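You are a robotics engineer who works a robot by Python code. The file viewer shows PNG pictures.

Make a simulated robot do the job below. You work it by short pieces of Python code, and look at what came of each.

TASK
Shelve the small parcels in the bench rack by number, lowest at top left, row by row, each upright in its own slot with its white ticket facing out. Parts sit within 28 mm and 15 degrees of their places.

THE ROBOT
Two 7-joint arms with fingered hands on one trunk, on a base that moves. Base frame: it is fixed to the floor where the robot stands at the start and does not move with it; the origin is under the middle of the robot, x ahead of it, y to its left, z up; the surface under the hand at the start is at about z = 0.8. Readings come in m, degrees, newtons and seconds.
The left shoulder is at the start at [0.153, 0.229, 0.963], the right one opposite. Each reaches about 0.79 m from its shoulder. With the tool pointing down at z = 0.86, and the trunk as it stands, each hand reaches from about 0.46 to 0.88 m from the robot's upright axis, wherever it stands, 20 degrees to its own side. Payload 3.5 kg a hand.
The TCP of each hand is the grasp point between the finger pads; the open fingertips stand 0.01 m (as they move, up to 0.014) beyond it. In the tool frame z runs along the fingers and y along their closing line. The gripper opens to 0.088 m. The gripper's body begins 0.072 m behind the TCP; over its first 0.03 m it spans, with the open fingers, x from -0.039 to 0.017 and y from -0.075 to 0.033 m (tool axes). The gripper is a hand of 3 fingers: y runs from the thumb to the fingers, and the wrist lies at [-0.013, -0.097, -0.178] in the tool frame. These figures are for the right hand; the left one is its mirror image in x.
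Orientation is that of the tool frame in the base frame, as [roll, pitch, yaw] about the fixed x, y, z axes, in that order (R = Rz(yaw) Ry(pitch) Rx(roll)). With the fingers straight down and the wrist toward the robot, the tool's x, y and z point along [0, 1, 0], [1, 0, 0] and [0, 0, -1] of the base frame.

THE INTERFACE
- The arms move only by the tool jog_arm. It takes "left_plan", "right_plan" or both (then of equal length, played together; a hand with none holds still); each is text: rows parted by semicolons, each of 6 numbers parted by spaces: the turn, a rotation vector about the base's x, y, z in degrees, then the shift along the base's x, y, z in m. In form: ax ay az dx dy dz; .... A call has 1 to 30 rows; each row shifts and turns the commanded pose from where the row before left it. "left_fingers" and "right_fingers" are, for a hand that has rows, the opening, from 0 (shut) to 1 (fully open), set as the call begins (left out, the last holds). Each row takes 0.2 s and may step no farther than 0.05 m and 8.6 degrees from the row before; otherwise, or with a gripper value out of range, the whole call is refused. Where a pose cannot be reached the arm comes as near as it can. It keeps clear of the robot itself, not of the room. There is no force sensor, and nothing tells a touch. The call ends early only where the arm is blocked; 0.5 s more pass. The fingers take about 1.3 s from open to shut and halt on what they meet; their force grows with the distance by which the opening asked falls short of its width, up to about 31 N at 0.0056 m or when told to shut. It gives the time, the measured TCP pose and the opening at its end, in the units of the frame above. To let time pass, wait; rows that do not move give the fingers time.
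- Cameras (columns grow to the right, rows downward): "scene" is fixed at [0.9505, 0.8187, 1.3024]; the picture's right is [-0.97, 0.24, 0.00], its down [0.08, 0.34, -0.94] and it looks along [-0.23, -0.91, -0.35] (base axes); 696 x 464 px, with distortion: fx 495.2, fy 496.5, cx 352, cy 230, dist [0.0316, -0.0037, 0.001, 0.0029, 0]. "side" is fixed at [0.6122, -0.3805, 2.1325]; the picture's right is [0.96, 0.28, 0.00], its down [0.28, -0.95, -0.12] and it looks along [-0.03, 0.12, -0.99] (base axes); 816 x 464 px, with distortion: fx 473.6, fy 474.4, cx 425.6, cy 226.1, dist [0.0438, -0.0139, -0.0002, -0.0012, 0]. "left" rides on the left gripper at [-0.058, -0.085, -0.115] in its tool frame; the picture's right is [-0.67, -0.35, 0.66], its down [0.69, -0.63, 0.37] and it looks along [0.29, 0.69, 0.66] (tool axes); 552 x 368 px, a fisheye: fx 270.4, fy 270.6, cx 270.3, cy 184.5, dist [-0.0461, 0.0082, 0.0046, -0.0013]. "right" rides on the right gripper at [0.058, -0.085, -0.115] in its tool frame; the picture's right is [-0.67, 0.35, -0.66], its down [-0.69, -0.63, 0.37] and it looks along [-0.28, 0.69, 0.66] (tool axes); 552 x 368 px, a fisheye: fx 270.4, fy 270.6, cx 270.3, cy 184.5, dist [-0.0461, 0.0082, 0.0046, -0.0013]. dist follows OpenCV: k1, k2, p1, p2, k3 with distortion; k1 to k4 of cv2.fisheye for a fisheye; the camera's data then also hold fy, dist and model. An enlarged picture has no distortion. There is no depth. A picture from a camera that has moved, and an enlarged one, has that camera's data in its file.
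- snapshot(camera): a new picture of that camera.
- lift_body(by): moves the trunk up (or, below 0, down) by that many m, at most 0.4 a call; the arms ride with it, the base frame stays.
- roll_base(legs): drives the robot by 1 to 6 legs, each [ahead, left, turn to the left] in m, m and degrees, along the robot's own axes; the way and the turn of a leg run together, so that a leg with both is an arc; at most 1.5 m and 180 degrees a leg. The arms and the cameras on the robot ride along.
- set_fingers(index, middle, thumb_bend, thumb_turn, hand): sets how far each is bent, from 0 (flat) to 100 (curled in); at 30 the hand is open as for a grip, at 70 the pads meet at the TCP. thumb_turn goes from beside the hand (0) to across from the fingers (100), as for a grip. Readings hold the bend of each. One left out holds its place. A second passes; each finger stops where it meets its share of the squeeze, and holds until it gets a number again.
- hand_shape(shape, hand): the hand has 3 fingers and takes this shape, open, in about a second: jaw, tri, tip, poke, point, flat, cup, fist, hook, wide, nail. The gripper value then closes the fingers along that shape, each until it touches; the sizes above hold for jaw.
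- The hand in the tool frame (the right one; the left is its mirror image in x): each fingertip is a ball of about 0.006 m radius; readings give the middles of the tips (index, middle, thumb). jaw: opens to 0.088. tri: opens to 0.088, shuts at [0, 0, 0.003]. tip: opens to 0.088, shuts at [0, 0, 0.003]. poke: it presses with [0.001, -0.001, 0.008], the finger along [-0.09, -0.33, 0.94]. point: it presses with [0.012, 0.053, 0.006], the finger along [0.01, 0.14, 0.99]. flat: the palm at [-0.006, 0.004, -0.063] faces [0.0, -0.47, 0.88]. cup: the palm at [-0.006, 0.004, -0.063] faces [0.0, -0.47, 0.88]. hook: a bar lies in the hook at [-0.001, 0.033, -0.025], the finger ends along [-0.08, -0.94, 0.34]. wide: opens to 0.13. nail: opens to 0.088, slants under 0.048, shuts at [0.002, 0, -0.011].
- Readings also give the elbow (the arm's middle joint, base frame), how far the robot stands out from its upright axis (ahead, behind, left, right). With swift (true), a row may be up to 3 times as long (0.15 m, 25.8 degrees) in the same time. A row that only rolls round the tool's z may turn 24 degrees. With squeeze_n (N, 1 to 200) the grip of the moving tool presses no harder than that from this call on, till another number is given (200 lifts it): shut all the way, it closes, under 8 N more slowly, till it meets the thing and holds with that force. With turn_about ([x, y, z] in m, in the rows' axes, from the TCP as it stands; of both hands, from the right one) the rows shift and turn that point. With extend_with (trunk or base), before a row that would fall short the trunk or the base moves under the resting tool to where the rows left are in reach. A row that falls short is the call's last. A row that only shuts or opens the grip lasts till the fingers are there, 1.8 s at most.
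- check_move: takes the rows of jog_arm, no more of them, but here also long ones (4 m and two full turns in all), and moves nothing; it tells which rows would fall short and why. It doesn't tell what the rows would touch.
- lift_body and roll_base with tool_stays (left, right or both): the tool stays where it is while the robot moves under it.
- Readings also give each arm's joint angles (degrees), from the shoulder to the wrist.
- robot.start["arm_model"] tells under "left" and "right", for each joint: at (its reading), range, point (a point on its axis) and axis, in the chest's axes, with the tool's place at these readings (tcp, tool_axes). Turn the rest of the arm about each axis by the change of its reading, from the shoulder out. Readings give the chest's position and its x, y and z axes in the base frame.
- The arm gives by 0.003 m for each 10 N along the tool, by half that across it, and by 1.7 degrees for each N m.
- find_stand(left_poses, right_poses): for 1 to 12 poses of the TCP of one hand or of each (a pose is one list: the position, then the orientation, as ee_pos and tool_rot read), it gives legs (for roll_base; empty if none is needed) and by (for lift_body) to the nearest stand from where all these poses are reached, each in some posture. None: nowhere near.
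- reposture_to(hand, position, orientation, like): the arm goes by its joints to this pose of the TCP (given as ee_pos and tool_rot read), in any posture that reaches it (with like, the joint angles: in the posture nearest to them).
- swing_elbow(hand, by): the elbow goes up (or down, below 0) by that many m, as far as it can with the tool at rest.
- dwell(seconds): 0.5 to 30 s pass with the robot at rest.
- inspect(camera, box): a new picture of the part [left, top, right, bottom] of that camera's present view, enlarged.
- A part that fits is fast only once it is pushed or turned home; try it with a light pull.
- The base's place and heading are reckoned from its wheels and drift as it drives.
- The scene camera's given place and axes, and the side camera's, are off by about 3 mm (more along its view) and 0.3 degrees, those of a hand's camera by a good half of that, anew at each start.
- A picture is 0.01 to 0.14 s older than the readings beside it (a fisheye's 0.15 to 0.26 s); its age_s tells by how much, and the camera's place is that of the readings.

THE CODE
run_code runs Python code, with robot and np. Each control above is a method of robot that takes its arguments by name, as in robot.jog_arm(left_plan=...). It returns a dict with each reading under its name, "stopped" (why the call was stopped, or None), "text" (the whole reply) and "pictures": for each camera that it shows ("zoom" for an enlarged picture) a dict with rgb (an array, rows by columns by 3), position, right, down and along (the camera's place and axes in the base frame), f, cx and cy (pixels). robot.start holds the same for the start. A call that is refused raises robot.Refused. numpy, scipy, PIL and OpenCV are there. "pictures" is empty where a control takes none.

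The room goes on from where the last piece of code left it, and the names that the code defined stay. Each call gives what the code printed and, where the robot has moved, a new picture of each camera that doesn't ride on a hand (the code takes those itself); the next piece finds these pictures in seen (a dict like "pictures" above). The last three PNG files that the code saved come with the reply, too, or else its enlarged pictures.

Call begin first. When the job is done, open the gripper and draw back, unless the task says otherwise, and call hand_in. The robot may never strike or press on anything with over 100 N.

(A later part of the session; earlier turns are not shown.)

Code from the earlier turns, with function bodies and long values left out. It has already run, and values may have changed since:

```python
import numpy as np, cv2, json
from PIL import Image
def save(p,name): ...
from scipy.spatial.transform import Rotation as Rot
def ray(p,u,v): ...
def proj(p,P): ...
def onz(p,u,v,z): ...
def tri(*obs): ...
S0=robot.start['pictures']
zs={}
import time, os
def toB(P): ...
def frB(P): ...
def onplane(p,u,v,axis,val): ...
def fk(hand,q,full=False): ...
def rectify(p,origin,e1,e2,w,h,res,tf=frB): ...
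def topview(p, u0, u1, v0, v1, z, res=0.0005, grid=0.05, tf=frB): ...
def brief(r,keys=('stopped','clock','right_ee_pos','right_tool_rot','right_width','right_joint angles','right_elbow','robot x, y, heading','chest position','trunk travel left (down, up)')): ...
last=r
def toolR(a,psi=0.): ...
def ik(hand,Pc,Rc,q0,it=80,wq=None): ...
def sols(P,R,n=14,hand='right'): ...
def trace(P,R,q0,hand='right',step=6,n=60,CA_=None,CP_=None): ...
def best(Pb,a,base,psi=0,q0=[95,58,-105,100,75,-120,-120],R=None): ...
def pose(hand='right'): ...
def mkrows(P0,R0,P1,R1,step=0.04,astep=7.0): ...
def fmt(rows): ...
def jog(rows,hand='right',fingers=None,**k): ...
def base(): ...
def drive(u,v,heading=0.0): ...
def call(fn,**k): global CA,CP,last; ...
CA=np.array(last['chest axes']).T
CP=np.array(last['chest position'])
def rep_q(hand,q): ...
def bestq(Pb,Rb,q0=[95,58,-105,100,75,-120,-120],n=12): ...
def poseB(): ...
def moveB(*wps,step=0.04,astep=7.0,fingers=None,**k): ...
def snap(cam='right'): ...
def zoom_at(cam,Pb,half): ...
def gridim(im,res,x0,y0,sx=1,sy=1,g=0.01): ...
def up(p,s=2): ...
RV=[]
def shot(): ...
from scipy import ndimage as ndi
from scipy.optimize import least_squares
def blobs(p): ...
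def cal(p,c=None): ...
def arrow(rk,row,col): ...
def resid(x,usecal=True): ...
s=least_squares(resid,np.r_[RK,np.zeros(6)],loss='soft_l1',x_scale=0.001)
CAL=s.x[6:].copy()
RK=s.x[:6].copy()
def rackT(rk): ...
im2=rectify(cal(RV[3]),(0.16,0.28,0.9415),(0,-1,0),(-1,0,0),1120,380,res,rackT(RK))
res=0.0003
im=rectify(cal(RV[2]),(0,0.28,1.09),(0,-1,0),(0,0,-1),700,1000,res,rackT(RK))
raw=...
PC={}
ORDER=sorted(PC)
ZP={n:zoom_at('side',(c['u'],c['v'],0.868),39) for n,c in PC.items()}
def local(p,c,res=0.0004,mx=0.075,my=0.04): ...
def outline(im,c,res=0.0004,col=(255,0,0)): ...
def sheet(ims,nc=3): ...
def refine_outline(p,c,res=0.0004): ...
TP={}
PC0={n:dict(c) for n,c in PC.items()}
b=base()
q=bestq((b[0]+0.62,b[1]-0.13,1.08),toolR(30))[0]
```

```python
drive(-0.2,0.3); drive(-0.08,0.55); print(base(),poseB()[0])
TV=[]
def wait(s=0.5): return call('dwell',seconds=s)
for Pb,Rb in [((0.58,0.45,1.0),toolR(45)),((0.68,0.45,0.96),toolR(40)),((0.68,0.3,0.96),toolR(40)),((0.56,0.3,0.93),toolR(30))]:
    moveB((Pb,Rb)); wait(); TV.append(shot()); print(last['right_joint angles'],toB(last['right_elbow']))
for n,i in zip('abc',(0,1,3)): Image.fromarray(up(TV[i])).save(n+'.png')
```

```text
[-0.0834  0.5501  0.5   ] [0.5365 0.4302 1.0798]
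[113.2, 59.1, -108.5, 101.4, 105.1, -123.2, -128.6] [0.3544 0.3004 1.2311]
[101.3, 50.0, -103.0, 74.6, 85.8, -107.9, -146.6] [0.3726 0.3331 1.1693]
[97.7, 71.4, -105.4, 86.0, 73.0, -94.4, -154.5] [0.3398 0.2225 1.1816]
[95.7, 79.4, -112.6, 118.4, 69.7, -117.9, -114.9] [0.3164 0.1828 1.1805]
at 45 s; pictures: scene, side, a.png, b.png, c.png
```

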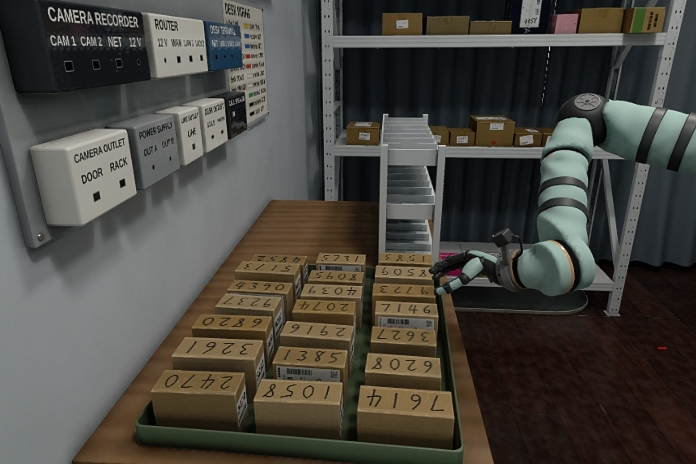

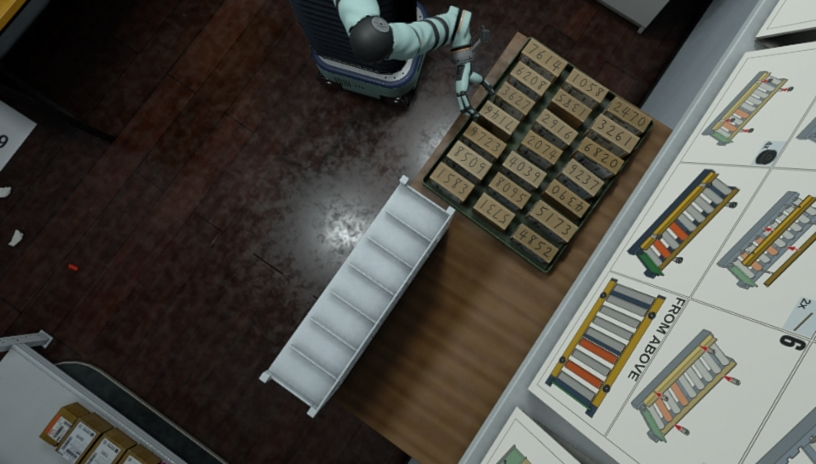

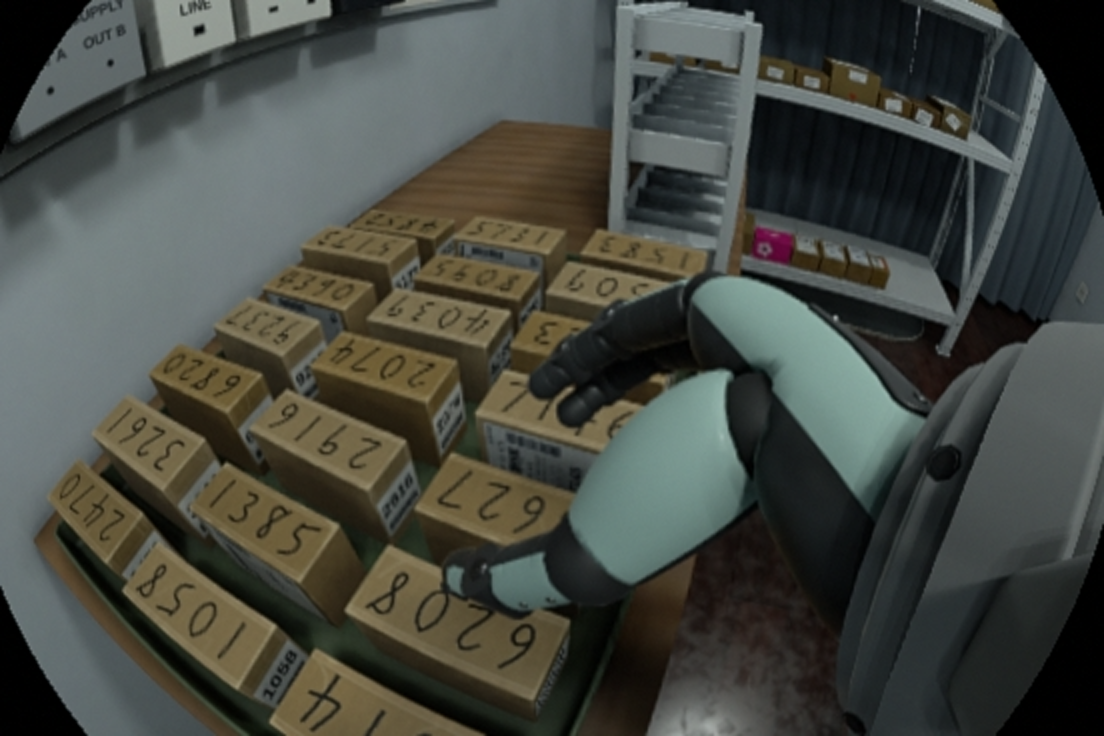

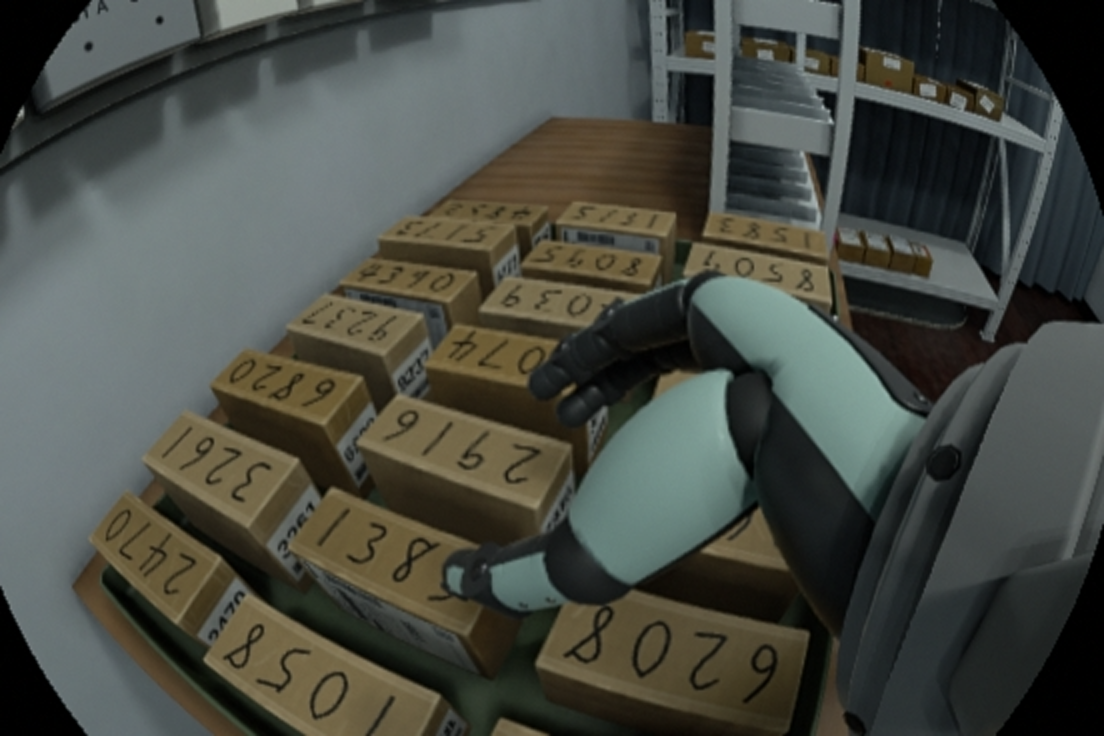

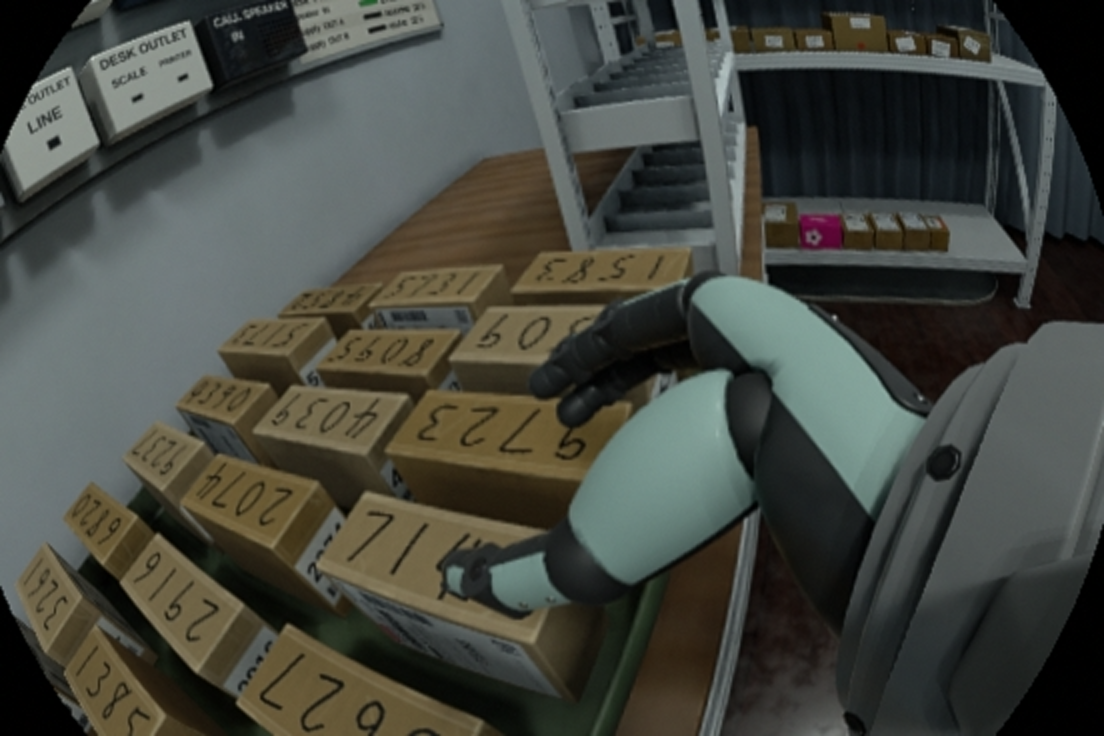

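```python
from scipy.optimize import minimize
HM=np.zeros((368,552),np.uint8)
cv2.fillPoly(HM,[(np.array([(520,370),(590,305),(700,262),(780,275),(930,385),(1030,312),(1104,312),(1104,736),(830,736),(825,645),(750,522),(625,612),(515,650),(415,668),(405,625),(432,545),(540,520),(590,445),(550,432)])/2).astype(np.int32)],1)
yy,xx=np.mgrid[:368,:552]; HM[np.hypot(xx-270.3,yy-184.5)>292]=1; HM[:2]=1; HM[-2:]=1; HM[:,:2]=1; HM[:,-2:]=1
def gray(rgb): return rgb[...,0].astype(np.float32)*0.6+rgb[...,1].astype(np.float32)*0.4
def tpts(n,inset=0.003,st=2):
    c=PC0[n]; g=cv2.GaussianBlur(gray(TP[n]),(0,0),1.6); h,w=g.shape
    ii,jj=np.mgrid[0:h:st,0:w:st]; x=(jj-w//2)*0.0004; y=-(ii-h//2)*0.0004
    m=(abs(x)<c['L']/2-inset)&(abs(y)<c['W']/2-inset)
    return x[m],y[m],g[::st,::st][m]
def prep(p):
    if 'g' not in p: p['g']=cv2.GaussianBlur(gray(p['rgb']),(0,0),0.5)
    return cal(p) if p.get('model')=='fisheye' else p
def score(pc,T,s,minvis=0.4):
    x,y,t=T; u,v,a,z=s
    P=np.stack([u+x*np.cos(a)-y*np.sin(a),v+x*np.sin(a)+y*np.cos(a),np.full_like(x,z)],1)
    uv=proj(pc,frB(P)); h,w=pc['g'].shape
    ok=(uv[:,0]>0)&(uv[:,0]<w-1)&(uv[:,1]>0)&(uv[:,1]<h-1)
    if pc.get('model')=='fisheye': ok[ok]=HM[uv[ok,1].astype(int),uv[ok,0].astype(int)]==0
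    if ok.mean()<minvis: return 0,ok.mean()
    g=ndi.map_coordinates(pc['g'],[uv[ok,1],uv[ok,0]],order=1); g=g-g.mean(); tt=t[ok]-t[ok].mean()
    return float(g@tt/np.sqrt((g@g)*(tt@tt)+1e-9)),ok.mean()
def coarse(pc,n,s,rad=0.03,yaws=(0,)):
    c=PC0[n]; res=0.0008; bestv=(-1,None)
    t=cv2.resize(cv2.GaussianBlur(gray(TP[n]),(0,0),2.0),None,fx=0.5,fy=0.5,interpolation=cv2.INTER_NEAREST); h,w=t.shape
    a=int((c['L']/2-0.003)/res); b=int((c['W']/2-0.003)/res); t=t[h//2-b:h//2+b+1,w//2-a:w//2+a+1]
    for dy in yaws:
        cc=dict(u=s[0],v=s[1],yaw=s[2]+np.radians(dy),z=s[3]); k=int(rad/res)
        g=gray(local(pc,cc,res,(a+k)*res,(b+k)*res))
        pm=dict(pc); pm['rgb']=np.dstack([(1-HM)*255]*3).astype(np.uint8) if pc.get('model')=='fisheye' else np.full_like(pc['rgb'],255)
        ok=(local(pm,cc,res,(a+k)*res,(b+k)*res)[...,0]>200).astype(np.float32)
        one=np.ones_like(t); C=lambda A,B: cv2.matchTemplate(A.astype(np.float32),B.astype(np.float32),cv2.TM_CCORR)
        g=(g-g[ok>0].mean())*ok if ok.sum() else g*0; t0=t-t.mean()
        N=C(ok,one)+1e-3; sg=C(g,one); st=C(ok,t0); num=C(g,t0)-sg*st/N
        den=np.sqrt(np.clip(C(g*g,one)-sg**2/N,1e-3,None)*np.clip(C(ok,t0*t0)-st**2/N,1e-3,None))
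        m=num/den*(N>0.4*t.size); i,j=np.unravel_index(m.argmax(),m.shape)
        if m[i,j]>bestv[0]:
            ya=cc['yaw']; dx=(j-k)*res; dyy=-(i-k)*res
            bestv=(m[i,j],np.array([s[0]+dx*np.cos(ya)-dyy*np.sin(ya),s[1]+dx*np.sin(ya)+dyy*np.cos(ya),ya,s[3]]))
    return bestv
def fit(pcs,n,s,freez=True):
    T=tpts(n); sc=np.array([0.001,0.001,0.015,0.001]); k=4 if freez else 3
    def f(x):
        ss=np.array(s,float); ss[:k]+=x*sc[:k]
        return -sum(score(pc,T,ss,0.25)[0] for pc in pcs)
    o=minimize(f,np.zeros(k),method='Nelder-Mead',options=dict(initial_simplex=np.vstack([np.zeros(k),np.eye(k)*1.5]),xatol=0.03,fatol=1e-4))
    ss=np.array(s,float); ss[:k]+=o.x*sc[:k]
    return ss,[round(score(pc,T,ss,0.25)[0],2) for pc in pcs]
t0=time.time(); FITS={}
for n,c in PC0.items():
    s_=np.array([c['u'],c['v'],c['yaw'],0.868]); out=[]
    for i,p in enumerate(TV):
        pc=prep(p); m,s1=coarse(pc,n,s_)
        if m>0.55:
            s2,sc=fit([pc],n,s1); vis=score(pc,tpts(n),s2)[1]
            if sc[0]>0.7: out.append((i,s2,sc[0],vis))
    FITS[n]=out
    print(n,' | '.join('%d: du %.1f dv %.1f da %.1f z %.1f (%.2f,%.1f)'%(i,(s2[0]-c['u'])*1e3,(s2[1]-c['v'])*1e3,np.degrees(s2[2]-c['yaw']),s2[3]*1e3,sc,vis) for i,s2,sc,vis in out))
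print(time.time()-t0)
```

```text
7614 0: du -2.4 dv -0.1 da 0.5 z 868.2 (0.92,0.4)
1058 0: du -0.2 dv -2.2 da -0.0 z 867.5 (0.94,1.0) | 1: du -0.8 dv -2.1 da 0.0 z 867.2 (0.96,0.9)
2470 0: du -0.6 dv -4.2 da -0.0 z 870.6 (0.84,1.0) | 1: du -1.2 dv -4.1 da -0.1 z 870.4 (0.90,1.0)
6208 0: du -0.8 dv -1.1 da 0.2 z 868.2 (0.81,0.4) | 1: du -0.7 dv -1.6 da -0.2 z 865.8 (0.71,0.9)
1385 0: du 0.2 dv -4.3 da -0.0 z 871.3 (0.93,1.0) | 1: du -0.5 dv -4.3 da 0.1 z 871.1 (0.97,0.7) | 3: du 0.1 dv -2.7 da -0.1 z 871.3 (0.93,0.9)
3261 0: du 0.4 dv -7.8 da -0.1 z 876.5 (0.85,1.0) | 1: du -0.7 dv -7.7 da -0.0 z 876.5 (0.90,1.0) | 2: du -0.2 dv -5.6 da -0.2 z 877.0 (0.94,1.0) | 3: du 1.0 dv -5.6 da -0.2 z 876.6 (0.80,1.0)
3627 0: du 0.7 dv -4.0 da 0.3 z 868.5 (0.89,0.7) | 3: du 0.2 dv -1.5 da 0.0 z 869.6 (0.98,0.7)
2916 0: du -0.2 dv -3.4 da -0.1 z 871.4 (0.89,1.0) | 1: du -0.5 dv -3.5 da -0.1 z 870.5 (0.86,1.0) | 2: du -0.5 dv -2.3 da 0.0 z 871.3 (0.94,0.8) | 3: du -0.2 dv -2.2 da -0.0 z 871.0 (0.91,1.0)
6820 0: du 0.9 dv -7.6 da -0.1 z 876.7 (0.81,1.0) | 1: du -0.1 dv -7.7 da -0.1 z 876.5 (0.86,1.0) | 2: du -0.4 dv -5.4 da -0.0 z 877.5 (0.93,1.0) | 3: du 2.3 dv -5.4 da -0.1 z 876.5 (0.77,1.0)
7146 2: du -0.0 dv -5.2 da -0.4 z 875.7 (0.84,0.9) | 3: du 1.3 dv -4.7 da 0.2 z 876.4 (0.98,0.5)
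2074 0: du 1.0 dv -5.4 da 0.0 z 873.4 (0.83,1.0) | 1: du -0.1 dv -5.2 da -0.3 z 873.3 (0.87,0.6) | 2: du -0.3 dv -3.5 da 0.0 z 874.1 (0.97,0.7) | 3: du 0.5 dv -3.3 da -0.1 z 873.9 (0.87,1.0)
9237 0: du 0.1 dv -4.9 da -0.1 z 874.1 (0.74,1.0) | 1: du -0.7 dv -4.8 da -0.2 z 873.9 (0.78,1.0) | 2: du -0.5 dv -3.4 da -0.1 z 874.3 (0.90,1.0) | 3: du 0.9 dv -3.5 da -0.1 z 873.7 (0.74,1.0)
9723 3: du 1.1 dv -3.4 da -0.0 z 875.0 (0.91,0.8)
4039 0: du -0.3 dv -0.2 da 0.3 z 867.8 (0.78,1.0) | 1: du -0.5 dv -0.1 da -0.1 z 867.0 (0.81,0.7) | 2: du -0.5 dv 0.3 da 0.2 z 867.5 (0.88,1.0) | 3: du -1.1 dv 0.8 da 0.1 z 867.6 (0.84,1.0)
4390 0: du -0.9 dv -1.2 da -0.2 z 870.7 (0.72,1.0) | 1: du -0.2 dv -2.5 da -0.1 z 869.3 (0.76,1.0) | 2: du -0.6 dv -1.0 da -0.1 z 870.2 (0.88,1.0) | 3: du -0.1 dv -1.1 da -0.1 z 869.7 (0.72,1.0)
8509 0: du 2.1 dv -9.1 da 0.8 z 876.1 (0.80,0.6) | 1: du 0.4 dv -7.1 da 0.3 z 876.7 (0.83,0.7) | 3: du 1.9 dv -5.0 da 0.1 z 877.8 (0.89,0.5)
8095 1: du -0.8 dv 2.6 da 0.2 z 865.3 (0.77,1.0) | 2: du -1.5 dv 3.4 da -0.6 z 866.7 (0.88,0.6) | 3: du -2.4 dv 3.2 da -0.1 z 865.9 (0.78,1.0)
5173 2: du -0.2 dv -3.4 da -0.2 z 875.6 (0.82,1.0)
1583 0: du 2.0 dv -8.8 da 0.5 z 874.6 (0.74,1.0) | 1: du 0.4 dv -9.2 da -0.0 z 874.2 (0.75,1.0) | 3: du 1.4 dv -3.5 da 0.1 z 876.8 (0.84,1.0)
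5731 2: du -0.0 dv -0.9 da -0.1 z 871.2 (0.83,0.8) | 3: du 0.8 dv -1.4 da -0.0 z 871.1 (0.71,1.0)
4852 2: du -0.3 dv 2.5 da 0.1 z 863.5 (0.75,1.0)
34.62595582008362
at 45 s; pictures: none, as the robot has not moved
```

```python
camS=toB(S0['side']['position'])
for n,out in FITS.items():
    w=np.array([max(sc-0.68,0.02)**2*vis for i,s2,sc,vis in out]); z=float(np.array([s2[3] for i,s2,sc,vis in out])@w/w.sum())
    c=PC[n]; c0=PC0[n]; k=(camS[2]-z)/(camS[2]-0.868)
    c['z']=z; c['u']=camS[0]+(c0['u']-camS[0])*k; c['v']=camS[1]+(c0['v']-camS[1])*k; c['L']=c0['L']*k; c['W']=c0['W']*k
print({n:round(c['z'],4) for n,c in PC.items()})
def seg(im,pc,A,B,col,sc=2,tf=frB):
    pts=proj(pc,tf(np.linspace(A,B,12)))
    pts=((pts+0.5)*sc-0.5)
    if np.abs(pts).max()<5000: cv2.polylines(im,[np.round(pts*16).astype(np.int32)],False,col,1,cv2.LINE_AA,4)
def drawbox(im,pc,s,L,W,z0,col=(255,0,0),sc=2):
    u,v,a,z=s; e1=np.array([np.cos(a),np.sin(a),0]); e2=np.array([-np.sin(a),np.cos(a),0])
    C=[np.array([u,v,z])+sx*L/2*e1+sy*W/2*e2 for sx,sy in((-1,-1),(1,-1),(1,1),(-1,1))]
    D=[np.r_[c[:2],z0] for c in C]
    for i in range(4): seg(im,pc,C[i],C[(i+1)%4],col,sc)
    for i in (0,2,3): seg(im,pc,C[i],D[i],col,sc)
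    seg(im,pc,D[2],D[3],col,sc); seg(im,pc,D[3],D[0],col,sc)
res=0.0003; ims=[]
for n,vi in [(7146,3),(1385,1),(2074,3)]:
    s2=[o[1] for o in FITS[n] if o[0]==vi][0]; c=PC[n]; a=s2[2]; e1=np.array([np.cos(a),np.sin(a),0]); e2=np.array([-np.sin(a),np.cos(a),0])
    o=np.array([s2[0],s2[1],0.89])+e2*c['W']/2+0.08*e1
    ims.append(gridim(rectify(prep(TV[vi]),o,-e1,(0,0,-1),540,340,res),res,0.08,0.89,-1,-1)); print(n,s2,c['L'])
    o=np.array([s2[0],s2[1],0.89])-e1*c['L']/2+0.04*e2
    ims[-1]=np.hstack([ims[-1],gridim(rectify(prep(TV[vi]),o,-e2,(0,0,-1),270,340,res),res,0.04,0.89,-1,-1)])
Image.fromarray(np.vstack(ims)).save('a.png')
# tray rim from the two fixed cameras
print('rim',toB(tri((zs['t1'],682,303),(zs['tc'],16,378))[0]), [onplane(zs['tc'],300,y,1,0.585) for y in (405,440)])
```

```text
{7614: 0.8682, 1058: 0.8674, 2470: 0.8705, 6208: 0.868, 1385: 0.8712, 3261: 0.8767, 3627: 0.8693, 2916: 0.8711, 6820: 0.877, 7146: 0.8762, 2074: 0.8738, 9237: 0.8742, 9723: 0.875, 4039: 0.8675, 4390: 0.8701, 8509: 0.8772, 8095: 0.8662, 5173: 0.8756, 1583: 0.8761, 5731: 0.8712, 4852: 0.8635}
7146 [ 0.61    0.3124 -0.0222  0.8764] 0.10610590777324926
1385 [ 0.754   0.4546 -0.0326  0.8711] 0.10518126345309975
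2074 [ 0.7524  0.3102 -0.0063  0.8739] 0.10618073907299903
rim [0.9734 0.5626 0.8341] [array([0.7753, 0.585 , 0.8449]), array([0.7768, 0.585 , 0.8164])]
at 45 s; pictures: a.png
```

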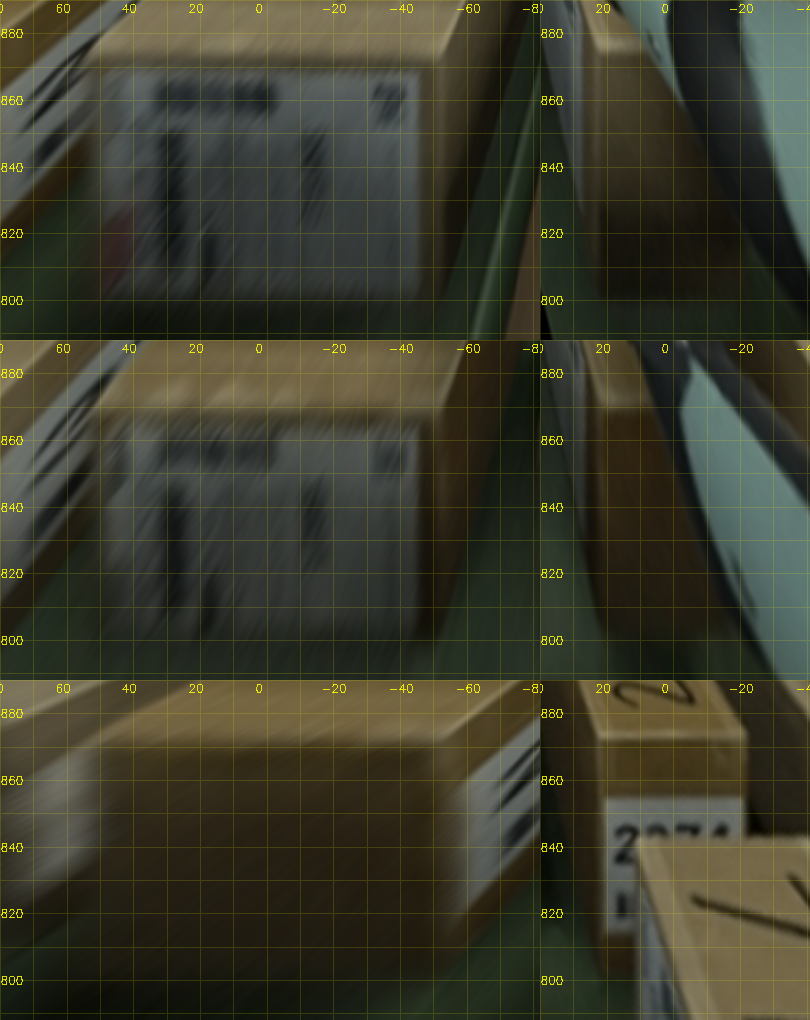

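```python
ZF=0.803; GD=0.022; GH=0.017; PITCH=30
DR=np.zeros(3)   # odometry offset seen at the tray: du,dv,dyaw (odometry = map + DR)
def fval(w): return float(np.clip(0.66+(w-0.0555)/0.0935,0,1))
def e12(a): return np.array([np.cos(a),np.sin(a),0]),np.array([-np.sin(a),np.cos(a),0])
def guess(n):
    c=PC[n]; return np.array([c['u']+DR[0],c['v']+DR[1],c['yaw']+DR[2],c['z']])
def locate(n,s0=None,p=None,rad=0.03,yaws=(-3,0,3)):
    p=shot() if p is None else p; pc=prep(p); s0=guess(n) if s0 is None else s0
    m,s1=coarse(pc,n,s0,rad,yaws); s2,sc=fit([pc],n,s1); vis=score(pc,tpts(n),s2)[1]
    print('  locate %d: u %.4f v %.4f yaw %.1f z %.4f (map z %.4f) ncc %.2f vis %.2f; off guess %s'%(n,s2[0],s2[1],np.degrees(s2[2]),s2[3],PC[n]['z'],sc[0],vis,np.round((s2-s0)[:2]*1e3,1)))
    return s2,sc[0],p
def heading(s):
    a=(s[2]+np.pi/2)%np.pi-np.pi/2; return a
def grip_pt(n,s):
    a=heading(s); e1,e2=e12(a); return np.array([s[0],s[1],s[3]-GH])-(PC[n]['L']/2-GD)*e1,a
def armclear(q=None):
    q=last['right_joint angles'] if q is None else q
    P,R,pts,axs=fk('right',q,True); pts=toB(CP+(CA@pts.T).T)
    S=np.vstack([np.linspace(pts[i],pts[i+1],8) for i in (2,3,4,5)])
    lo=np.array([0.523,-0.535,0.8]); hi=np.array([0.67,-0.002,1.145])
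    d=np.linalg.norm(np.maximum(0,np.maximum(lo-S,S-hi)),axis=1).min()
    return round(d-0.055,3)
def status(): print('  tcp',poseB()[0],'base',base(),'q',np.round(last['right_joint angles']),'w',last['right_width'],'armclear',armclear())
def relpose(du,dv,z):
    b=base(); return np.array([b[0]+du,b[1]+dv,z])
n=1583
moveB((relpose(0.6,-0.17,0.96),toolR(PITCH)),fingers=fval(PC[n]['W']+0.008))
G,a=grip_pt(n,guess(n))
drive(G[0]-0.72,G[1]+0.19); status()
e1,e2=e12(a)
moveB((G-0.065*e1+[0,0,0.045],toolR(PITCH,np.degrees(a)))); wait(); status()
s,sc,p=locate(n)
im=up(p); drawbox(im,prep(p),s,PC[n]['L'],PC[n]['W'],ZF); Image.fromarray(im).save('a.png')
```

```text
tcp [0.4452 0.1152 0.9617] base [-0.1517  0.2897  0.3   ] q [ 104.   69. -113.  126.   96. -140.  -93.] w 0.0625 armclear 0.179
  tcp [0.5055 0.0963 0.9034] base [-0.1517  0.2898  0.3   ] q [  93.   66. -109.  110.   78. -124. -109.] w 0.0625 armclear 0.153
  locate 1583: u 0.6033 v 0.0931 yaw -1.8 z 0.8768 (map z 0.8761) ncc 0.96 vis 1.00; off guess [ 0.3 -1.1]
at 50 s; pictures: scene, side, a.png
```

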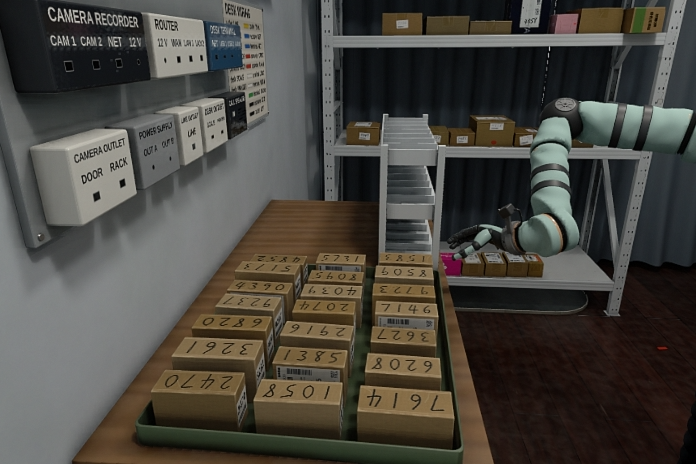

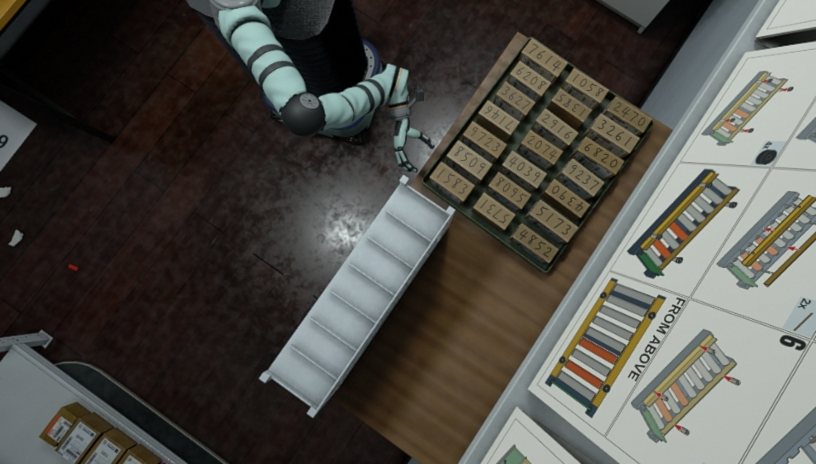

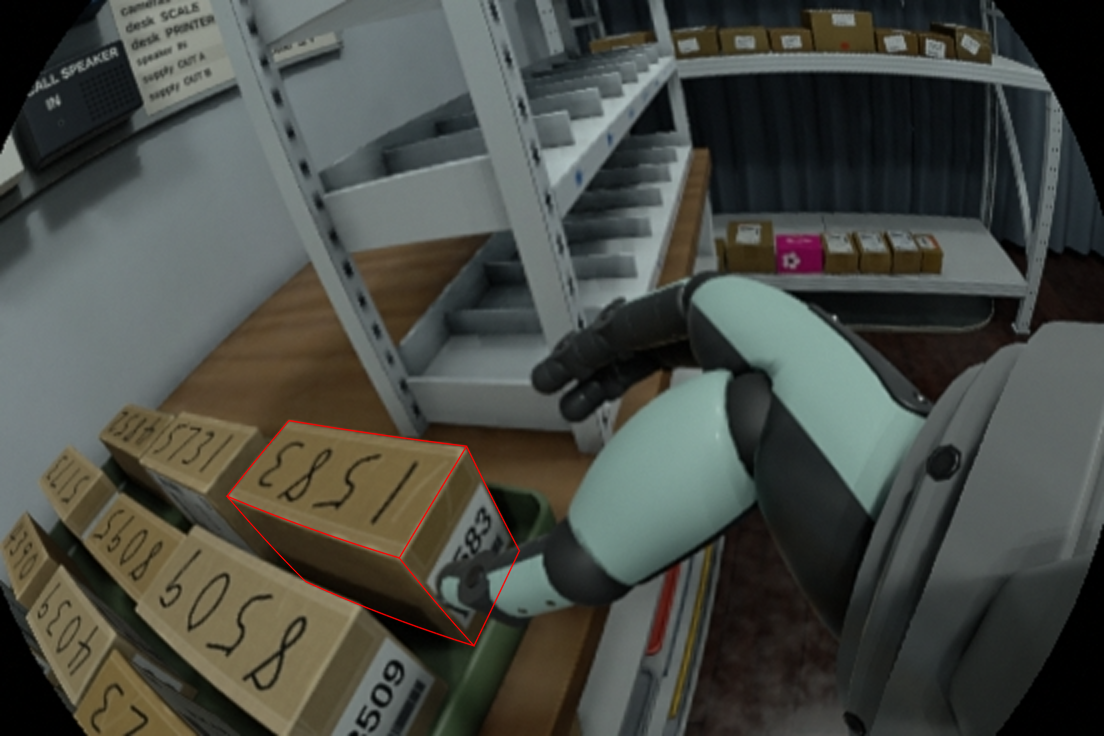

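```python
def tipsB():
    P,R=poseB(); return P+np.array(last['right_fingertips'])@R.T
def drawtips(im,pc,sc=2):
    for T in tipsB():
        c=(proj(pc,frB(T))[0]+0.5)*sc-0.5; rad=0.006/np.linalg.norm(frB(T)-pc['position'])*270*sc
        cv2.circle(im,(int(round(c[0])),int(round(c[1]))),int(round(rad)),(0,255,255),1,cv2.LINE_AA)
G,a=grip_pt(n,s); e1,e2=e12(a); Rg=toolR(PITCH,np.degrees(a))
moveB((G-0.036*e1+[0,0,0.008],Rg),step=0.02); wait(); status(); print(G-0.036*e1+[0,0,0.008])
s,sc,p=locate(n,s,rad=0.01,yaws=(0,))
im=up(p,4); drawbox(im,prep(p),s,PC[n]['L'],PC[n]['W'],ZF,sc=4); drawtips(im,prep(p),4); Image.fromarray(im[560:1472,500:1600]).save('a.png')
print(last['right_fingertips'])
Pb,Rb=poseB(); zt=zoom_at('side',Pb+[0.03,0,0],39); save(zt,'b.png')
```

```text
tcp [0.5353 0.0962 0.8678] base [-0.1517  0.2898  0.3   ] q [  88.   61. -108.   99.   71. -116. -114.] w 0.0625 armclear 0.141
[0.5333 0.0952 0.8678]
  locate 1583: u 0.6041 v 0.0924 yaw -1.7 z 0.8761 (map z 0.8761) ncc 0.96 vis 1.00; off guess [ 0.8 -0.7]
[[0.0049, 0.0374, 0.0025], [-0.0099, 0.0379, 0.003], [0.0002, -0.039, 0.0017]]
at 51 s; pictures: scene, side, a.png, b.png
```

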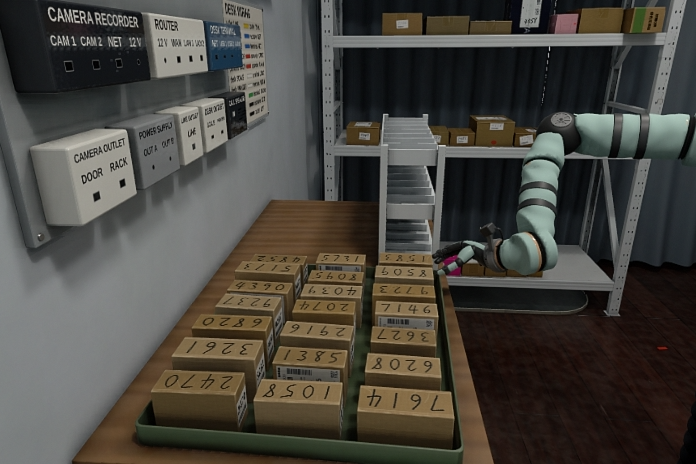

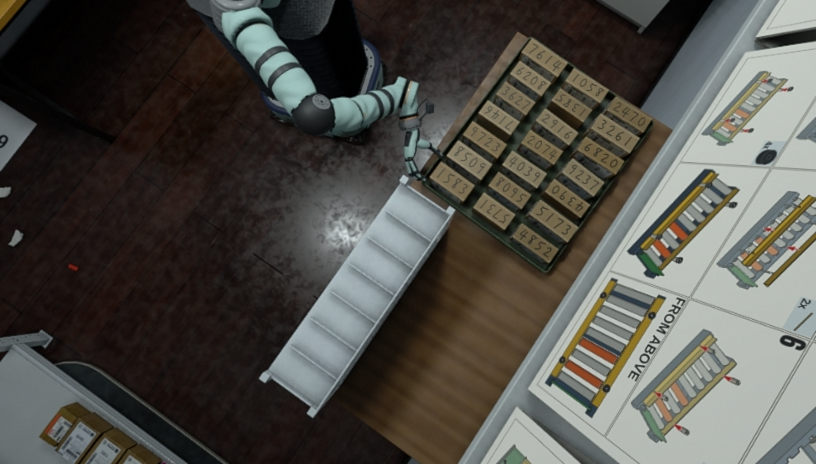

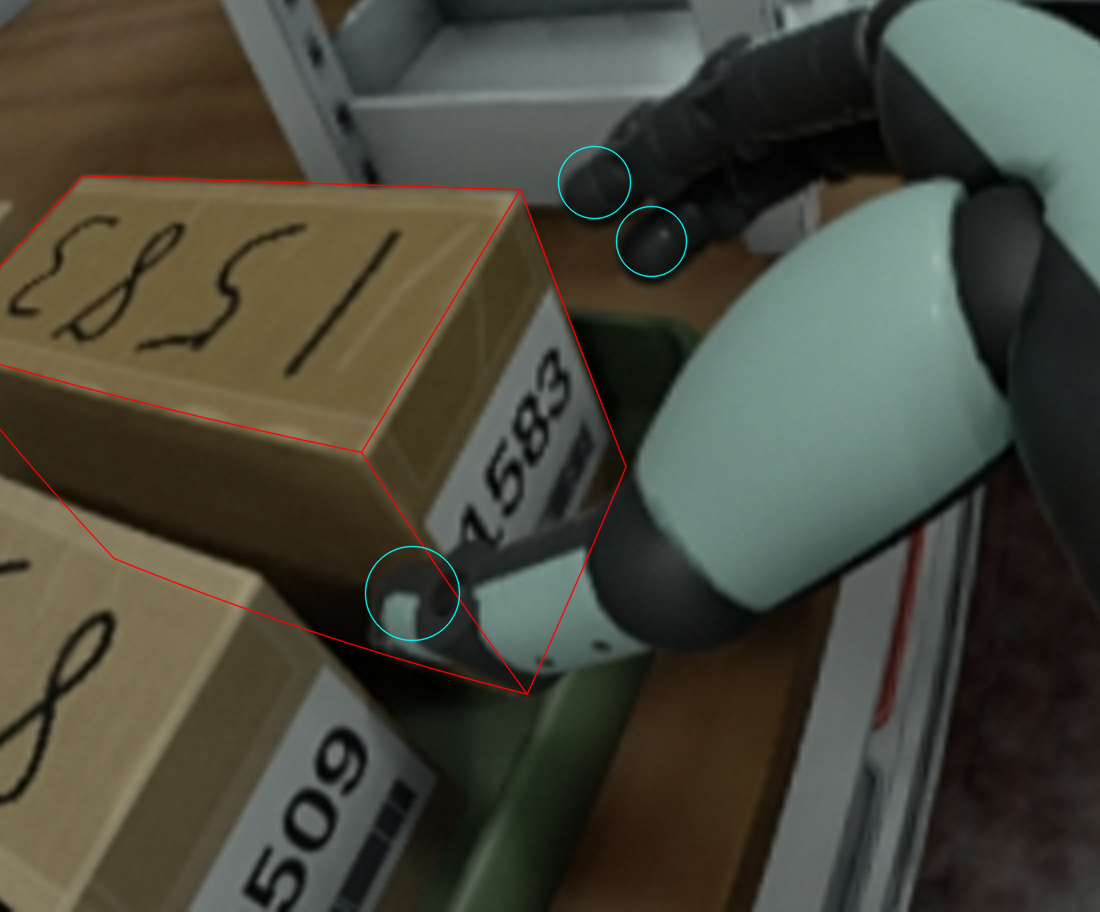

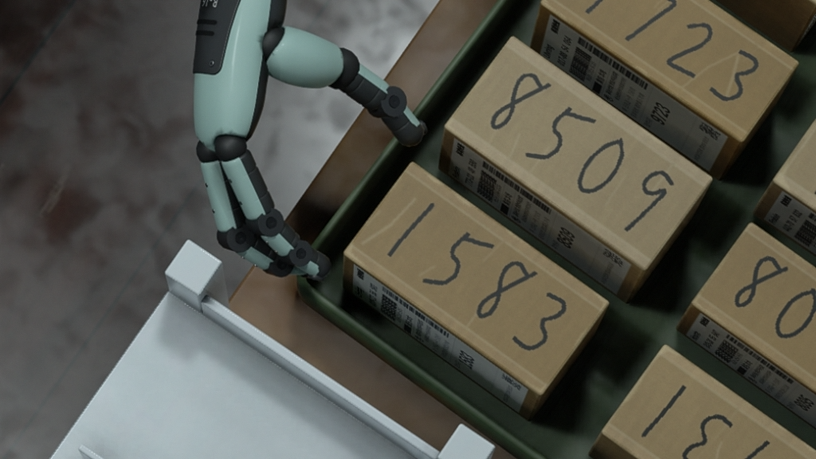

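```python
tipobs=[((np.array(o)+[500,560])+0.5)/4-0.5 for o in [(597,193),(652,249),(412,605)]]; tipsW=frB(tipsB()); ptip=p
def resid2(x):
    return np.r_[resid(x),((proj(cal(ptip,x[6:]),tipsW)-np.array(tipobs))/0.5).ravel()]
s_=least_squares(resid2,np.r_[RK,CAL],loss='soft_l1',x_scale=0.001); print(s_.x[:6],np.degrees(s_.x[6:9]),s_.x[9:],s_.cost,resid2(s_.x)[-6:]*0.5)
RK=s_.x[:6].copy(); CAL=s_.x[6:].copy()
s,sc,p=locate(n,s,p=p,rad=0.01,yaws=(0,))
def settle(Pb,Rb,tol=0.0012,tries=2):
    for i in range(tries):
        P,R=poseB(); ea=np.degrees(np.linalg.norm(Rot.from_matrix(R@Rb.T).as_rotvec()))
        if np.linalg.norm(P-Pb)<tol and ea<0.6: break
        moveB((Pb,Rb))
    return poseB()[0]-Pb
G,a=grip_pt(n,s); e1,e2=e12(a); Rg=toolR(PITCH,np.degrees(a))
print(settle(G-0.036*e1+[0,0,0.008]-0.001*e2,Rg))
moveB((G-0.02*e1-0.001*e2+[0,0,0.002],Rg),(G-0.001*e2,Rg),step=0.008); wait(); status(); print(G)
s2,sc,p=locate(n,s,rad=0.01,yaws=(0,))
Image.fromarray(up(p,4)[560:1472,500:1600]).save('a.png')
Pb,Rb=poseB(); zt=zoom_at('side',Pb+[0.03,0,0],39); save(zt,'b.png')
```

```text
[ 0.5231 -0.2687  0.0063  0.0718  1.0615  0.1257] [ 0.0732 -0.0422 -0.193 ] [-0.0011 -0.0005 -0.0016] 33.67363521957639 [-0.4999 -0.3364  0.0441  0.4149  0.2721 -0.1191]
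  locate 1583: u 0.6042 v 0.0915 yaw -1.7 z 0.8774 (map z 0.8761) ncc 0.96 vis 1.00; off guess [ 0.2 -0.9]
[ 0.0016 -0.0011 -0.0022]
  tcp [0.5693 0.0929 0.8631] base [-0.1517  0.2898  0.3   ] q [  87.   59. -108.   90.   67. -108. -122.] w 0.0625 armclear 0.123
[0.5702 0.0925 0.8604]
  locate 1583: u 0.6033 v 0.0921 yaw -1.8 z 0.8785 (map z 0.8761) ncc 0.98 vis 0.94; off guess [-0.9  0.6]
at 55 s; pictures: scene, side, a.png, b.png
```

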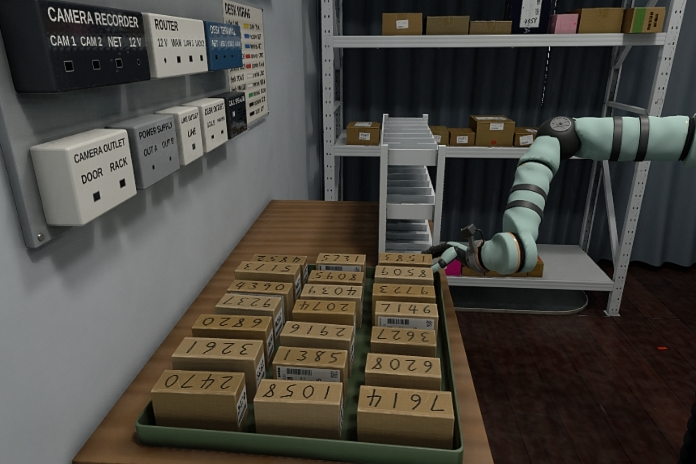

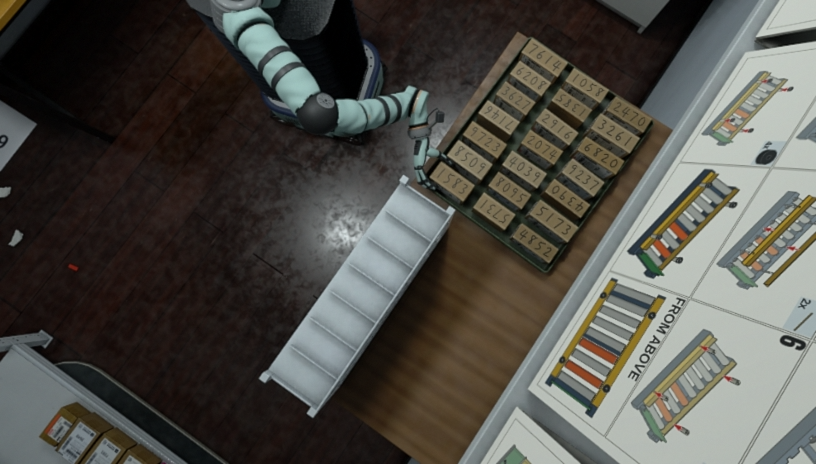

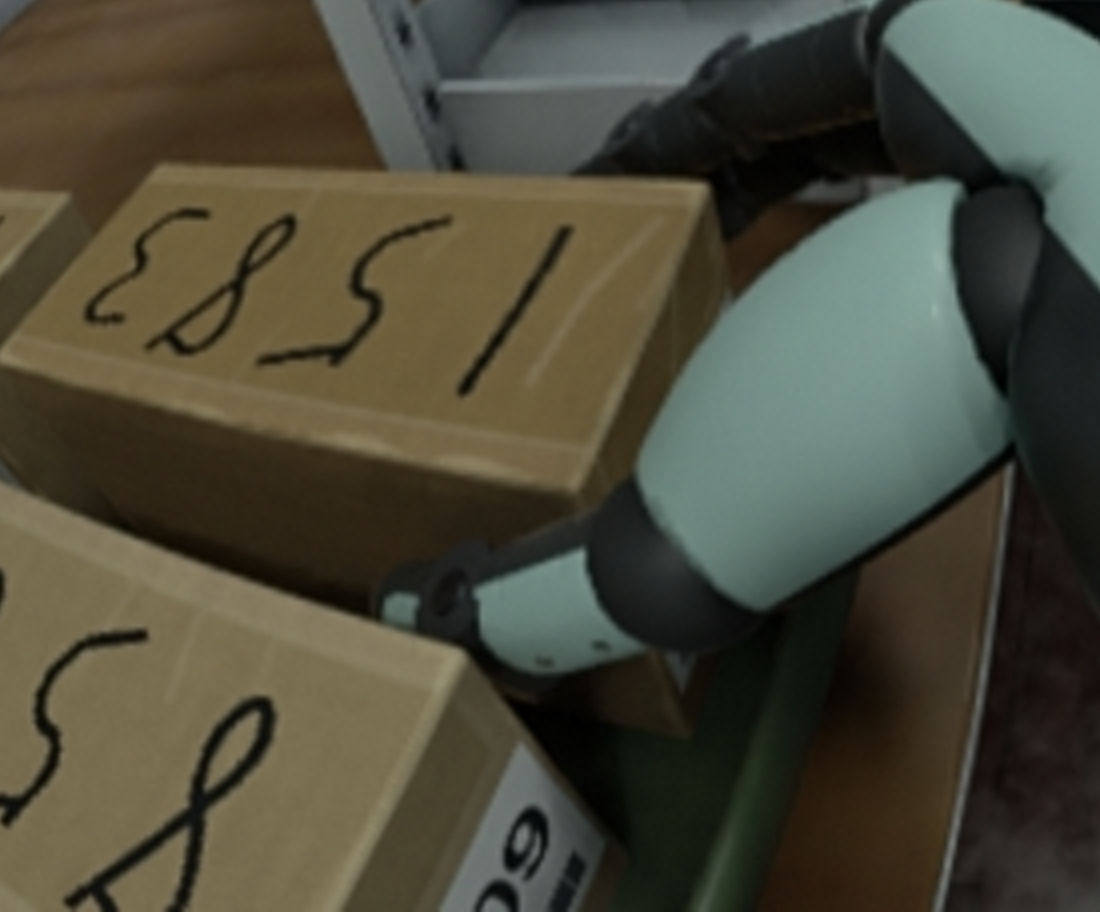

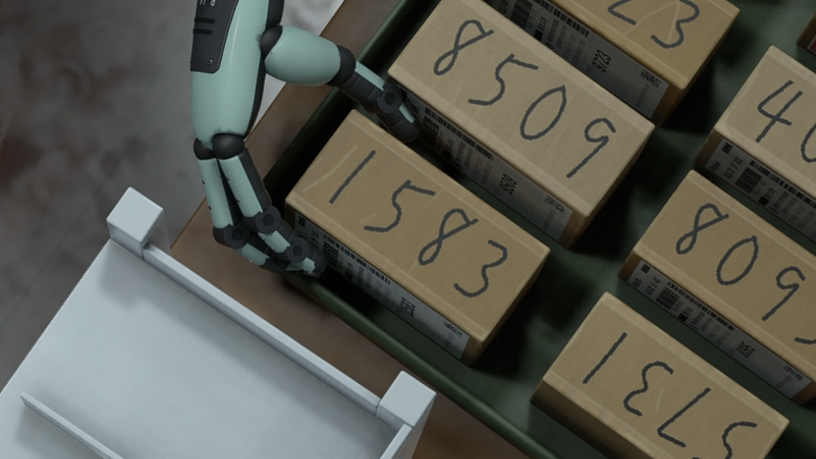

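```python
Z6=[np.zeros(6)]
def fit6(p,n,T0):
    # T0: 4x4 pose of the top face in the tool frame
    pc=prep(p); x,y,t=tpts(n); L=np.stack([x,y,0*x],1); P,R=p['tcp'],p['R']
    def mk(k):
        T=T0.copy(); T[:3,:3]=T0[:3,:3]@Rot.from_rotvec(k[3:]*0.02).as_matrix(); T[:3,3]=T0[:3,3]+T0[:3,:3]@(k[:3]*0.001); return T
    def f(k):
        T=mk(k); W=P+(L@T[:3,:3].T+T[:3,3])@R.T; uv=proj(pc,frB(W))
        ok=(uv[:,0]>0)&(uv[:,0]<551)&(uv[:,1]>0)&(uv[:,1]<367)
        if ok.mean()<0.5: return 0
        g=ndi.map_coordinates(pc['g'],[uv[ok,1],uv[ok,0]],order=1); g=g-g.mean(); tt=t[ok]-t[ok].mean()
        return -float(g@tt/np.sqrt((g@g)*(tt@tt)+1e-9))
    k=np.zeros(6); bestk=(f(k),k)
    if bestk[0]>-0.6:
        piv=T0[:3,:3].T@(-T0[:3,3])*1000   # TCP in the top's frame, mm
        for ry in np.arange(-2,9,1.0):
            for rz in np.arange(-5,5.1,1.0):
                Rk=Rot.from_rotvec(np.array([0,ry,rz])*0.02).as_matrix(); tt=piv-Rk@piv
                for dy in (-3,0,3):
                    k=np.r_[tt+[0,dy,0],0,ry,rz]; v=f(k)
                    if v<bestk[0]: bestk=(v,k)
    k=bestk[1]
    for i in range(2):
        o=minimize(f,k,method='Nelder-Mead',options=dict(initial_simplex=np.vstack([k,k+np.eye(6)*1.0]),xatol=0.03,fatol=1e-4,maxfev=700)); k=o.x
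    return mk(k),-o.fun
def T_from(s,p):
    Rw=Rot.from_euler('z',s[2]).as_matrix(); T=np.eye(4); T[:3,:3]=p['R'].T@Rw; T[:3,3]=p['R'].T@(np.array([s[0],s[1],s[3]])-p['tcp']); return T
def showT(T,T0,tag=''):
    d=T0[:3,:3].T@(T[:3,3]-T0[:3,3]); rv=np.degrees(Rot.from_matrix(T0[:3,:3].T@T[:3,:3]).as_rotvec())
    print('  %s in-hand change mm'%tag,np.round(d*1e3,1),'deg(roll,droop,yaw)',np.round(rv,1))
T0=T_from(s2,p); Ta,c=fit6(p,n,T0); showT(Ta,T0,'open %.2f'%c)
jog(Z6,fingers=0.0,squeeze_n=15); wait(); print(last['right_width'],last['right_fingertips'],last['right_bend']); status()
p=shot(); Tb,c=fit6(p,n,Ta); showT(Tb,Ta,'closed %.2f'%c); Pg=poseB()[0]
moveB((Pg+[0,0,0.03],Rg),step=0.008); wait(); status()
p=shot(); Tc,c=fit6(p,n,Tb); showT(Tc,Tb,'lifted %.2f'%c)
Image.fromarray(up(p,4)[560:1472,300:1400]).save('a.png')
save(zoom_at('scene',poseB()[0]+[0.03,0,-0.02],39),'b.png')
```

```text
open 0.98 in-hand change mm [ 0.3 -0.3 -0.3] deg(roll,droop,yaw) [-0.3 -0.2  0.1]
0.048 [[0.0049, 0.0297, 0.0027], [-0.0091, 0.0307, 0.0029], [0.0004, -0.0316, 0.0031]] [48.0, 47.0, 49.0, 100.0]
  tcp [0.5691 0.0929 0.8632] base [-0.1517  0.2898  0.3   ] q [  87.   59. -108.   90.   67. -108. -122.] w 0.048 armclear 0.123
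  closed 0.97 in-hand change mm [ 0.2 -1.3 -0.2] deg(roll,droop,yaw) [-0.2 -0.   0.4]
  tcp [0.5697 0.0935 0.8925] base [-0.1517  0.2898  0.3   ] q [  90.   62. -106.   93.   69. -110. -124.] w 0.0466 armclear 0.125
  lifted 0.97 in-hand change mm [ 2.3  1.9 -3.5] deg(roll,droop,yaw) [-0.6  7.1  0.2]
at 59 s; pictures: scene, side, a.png, b.png
```

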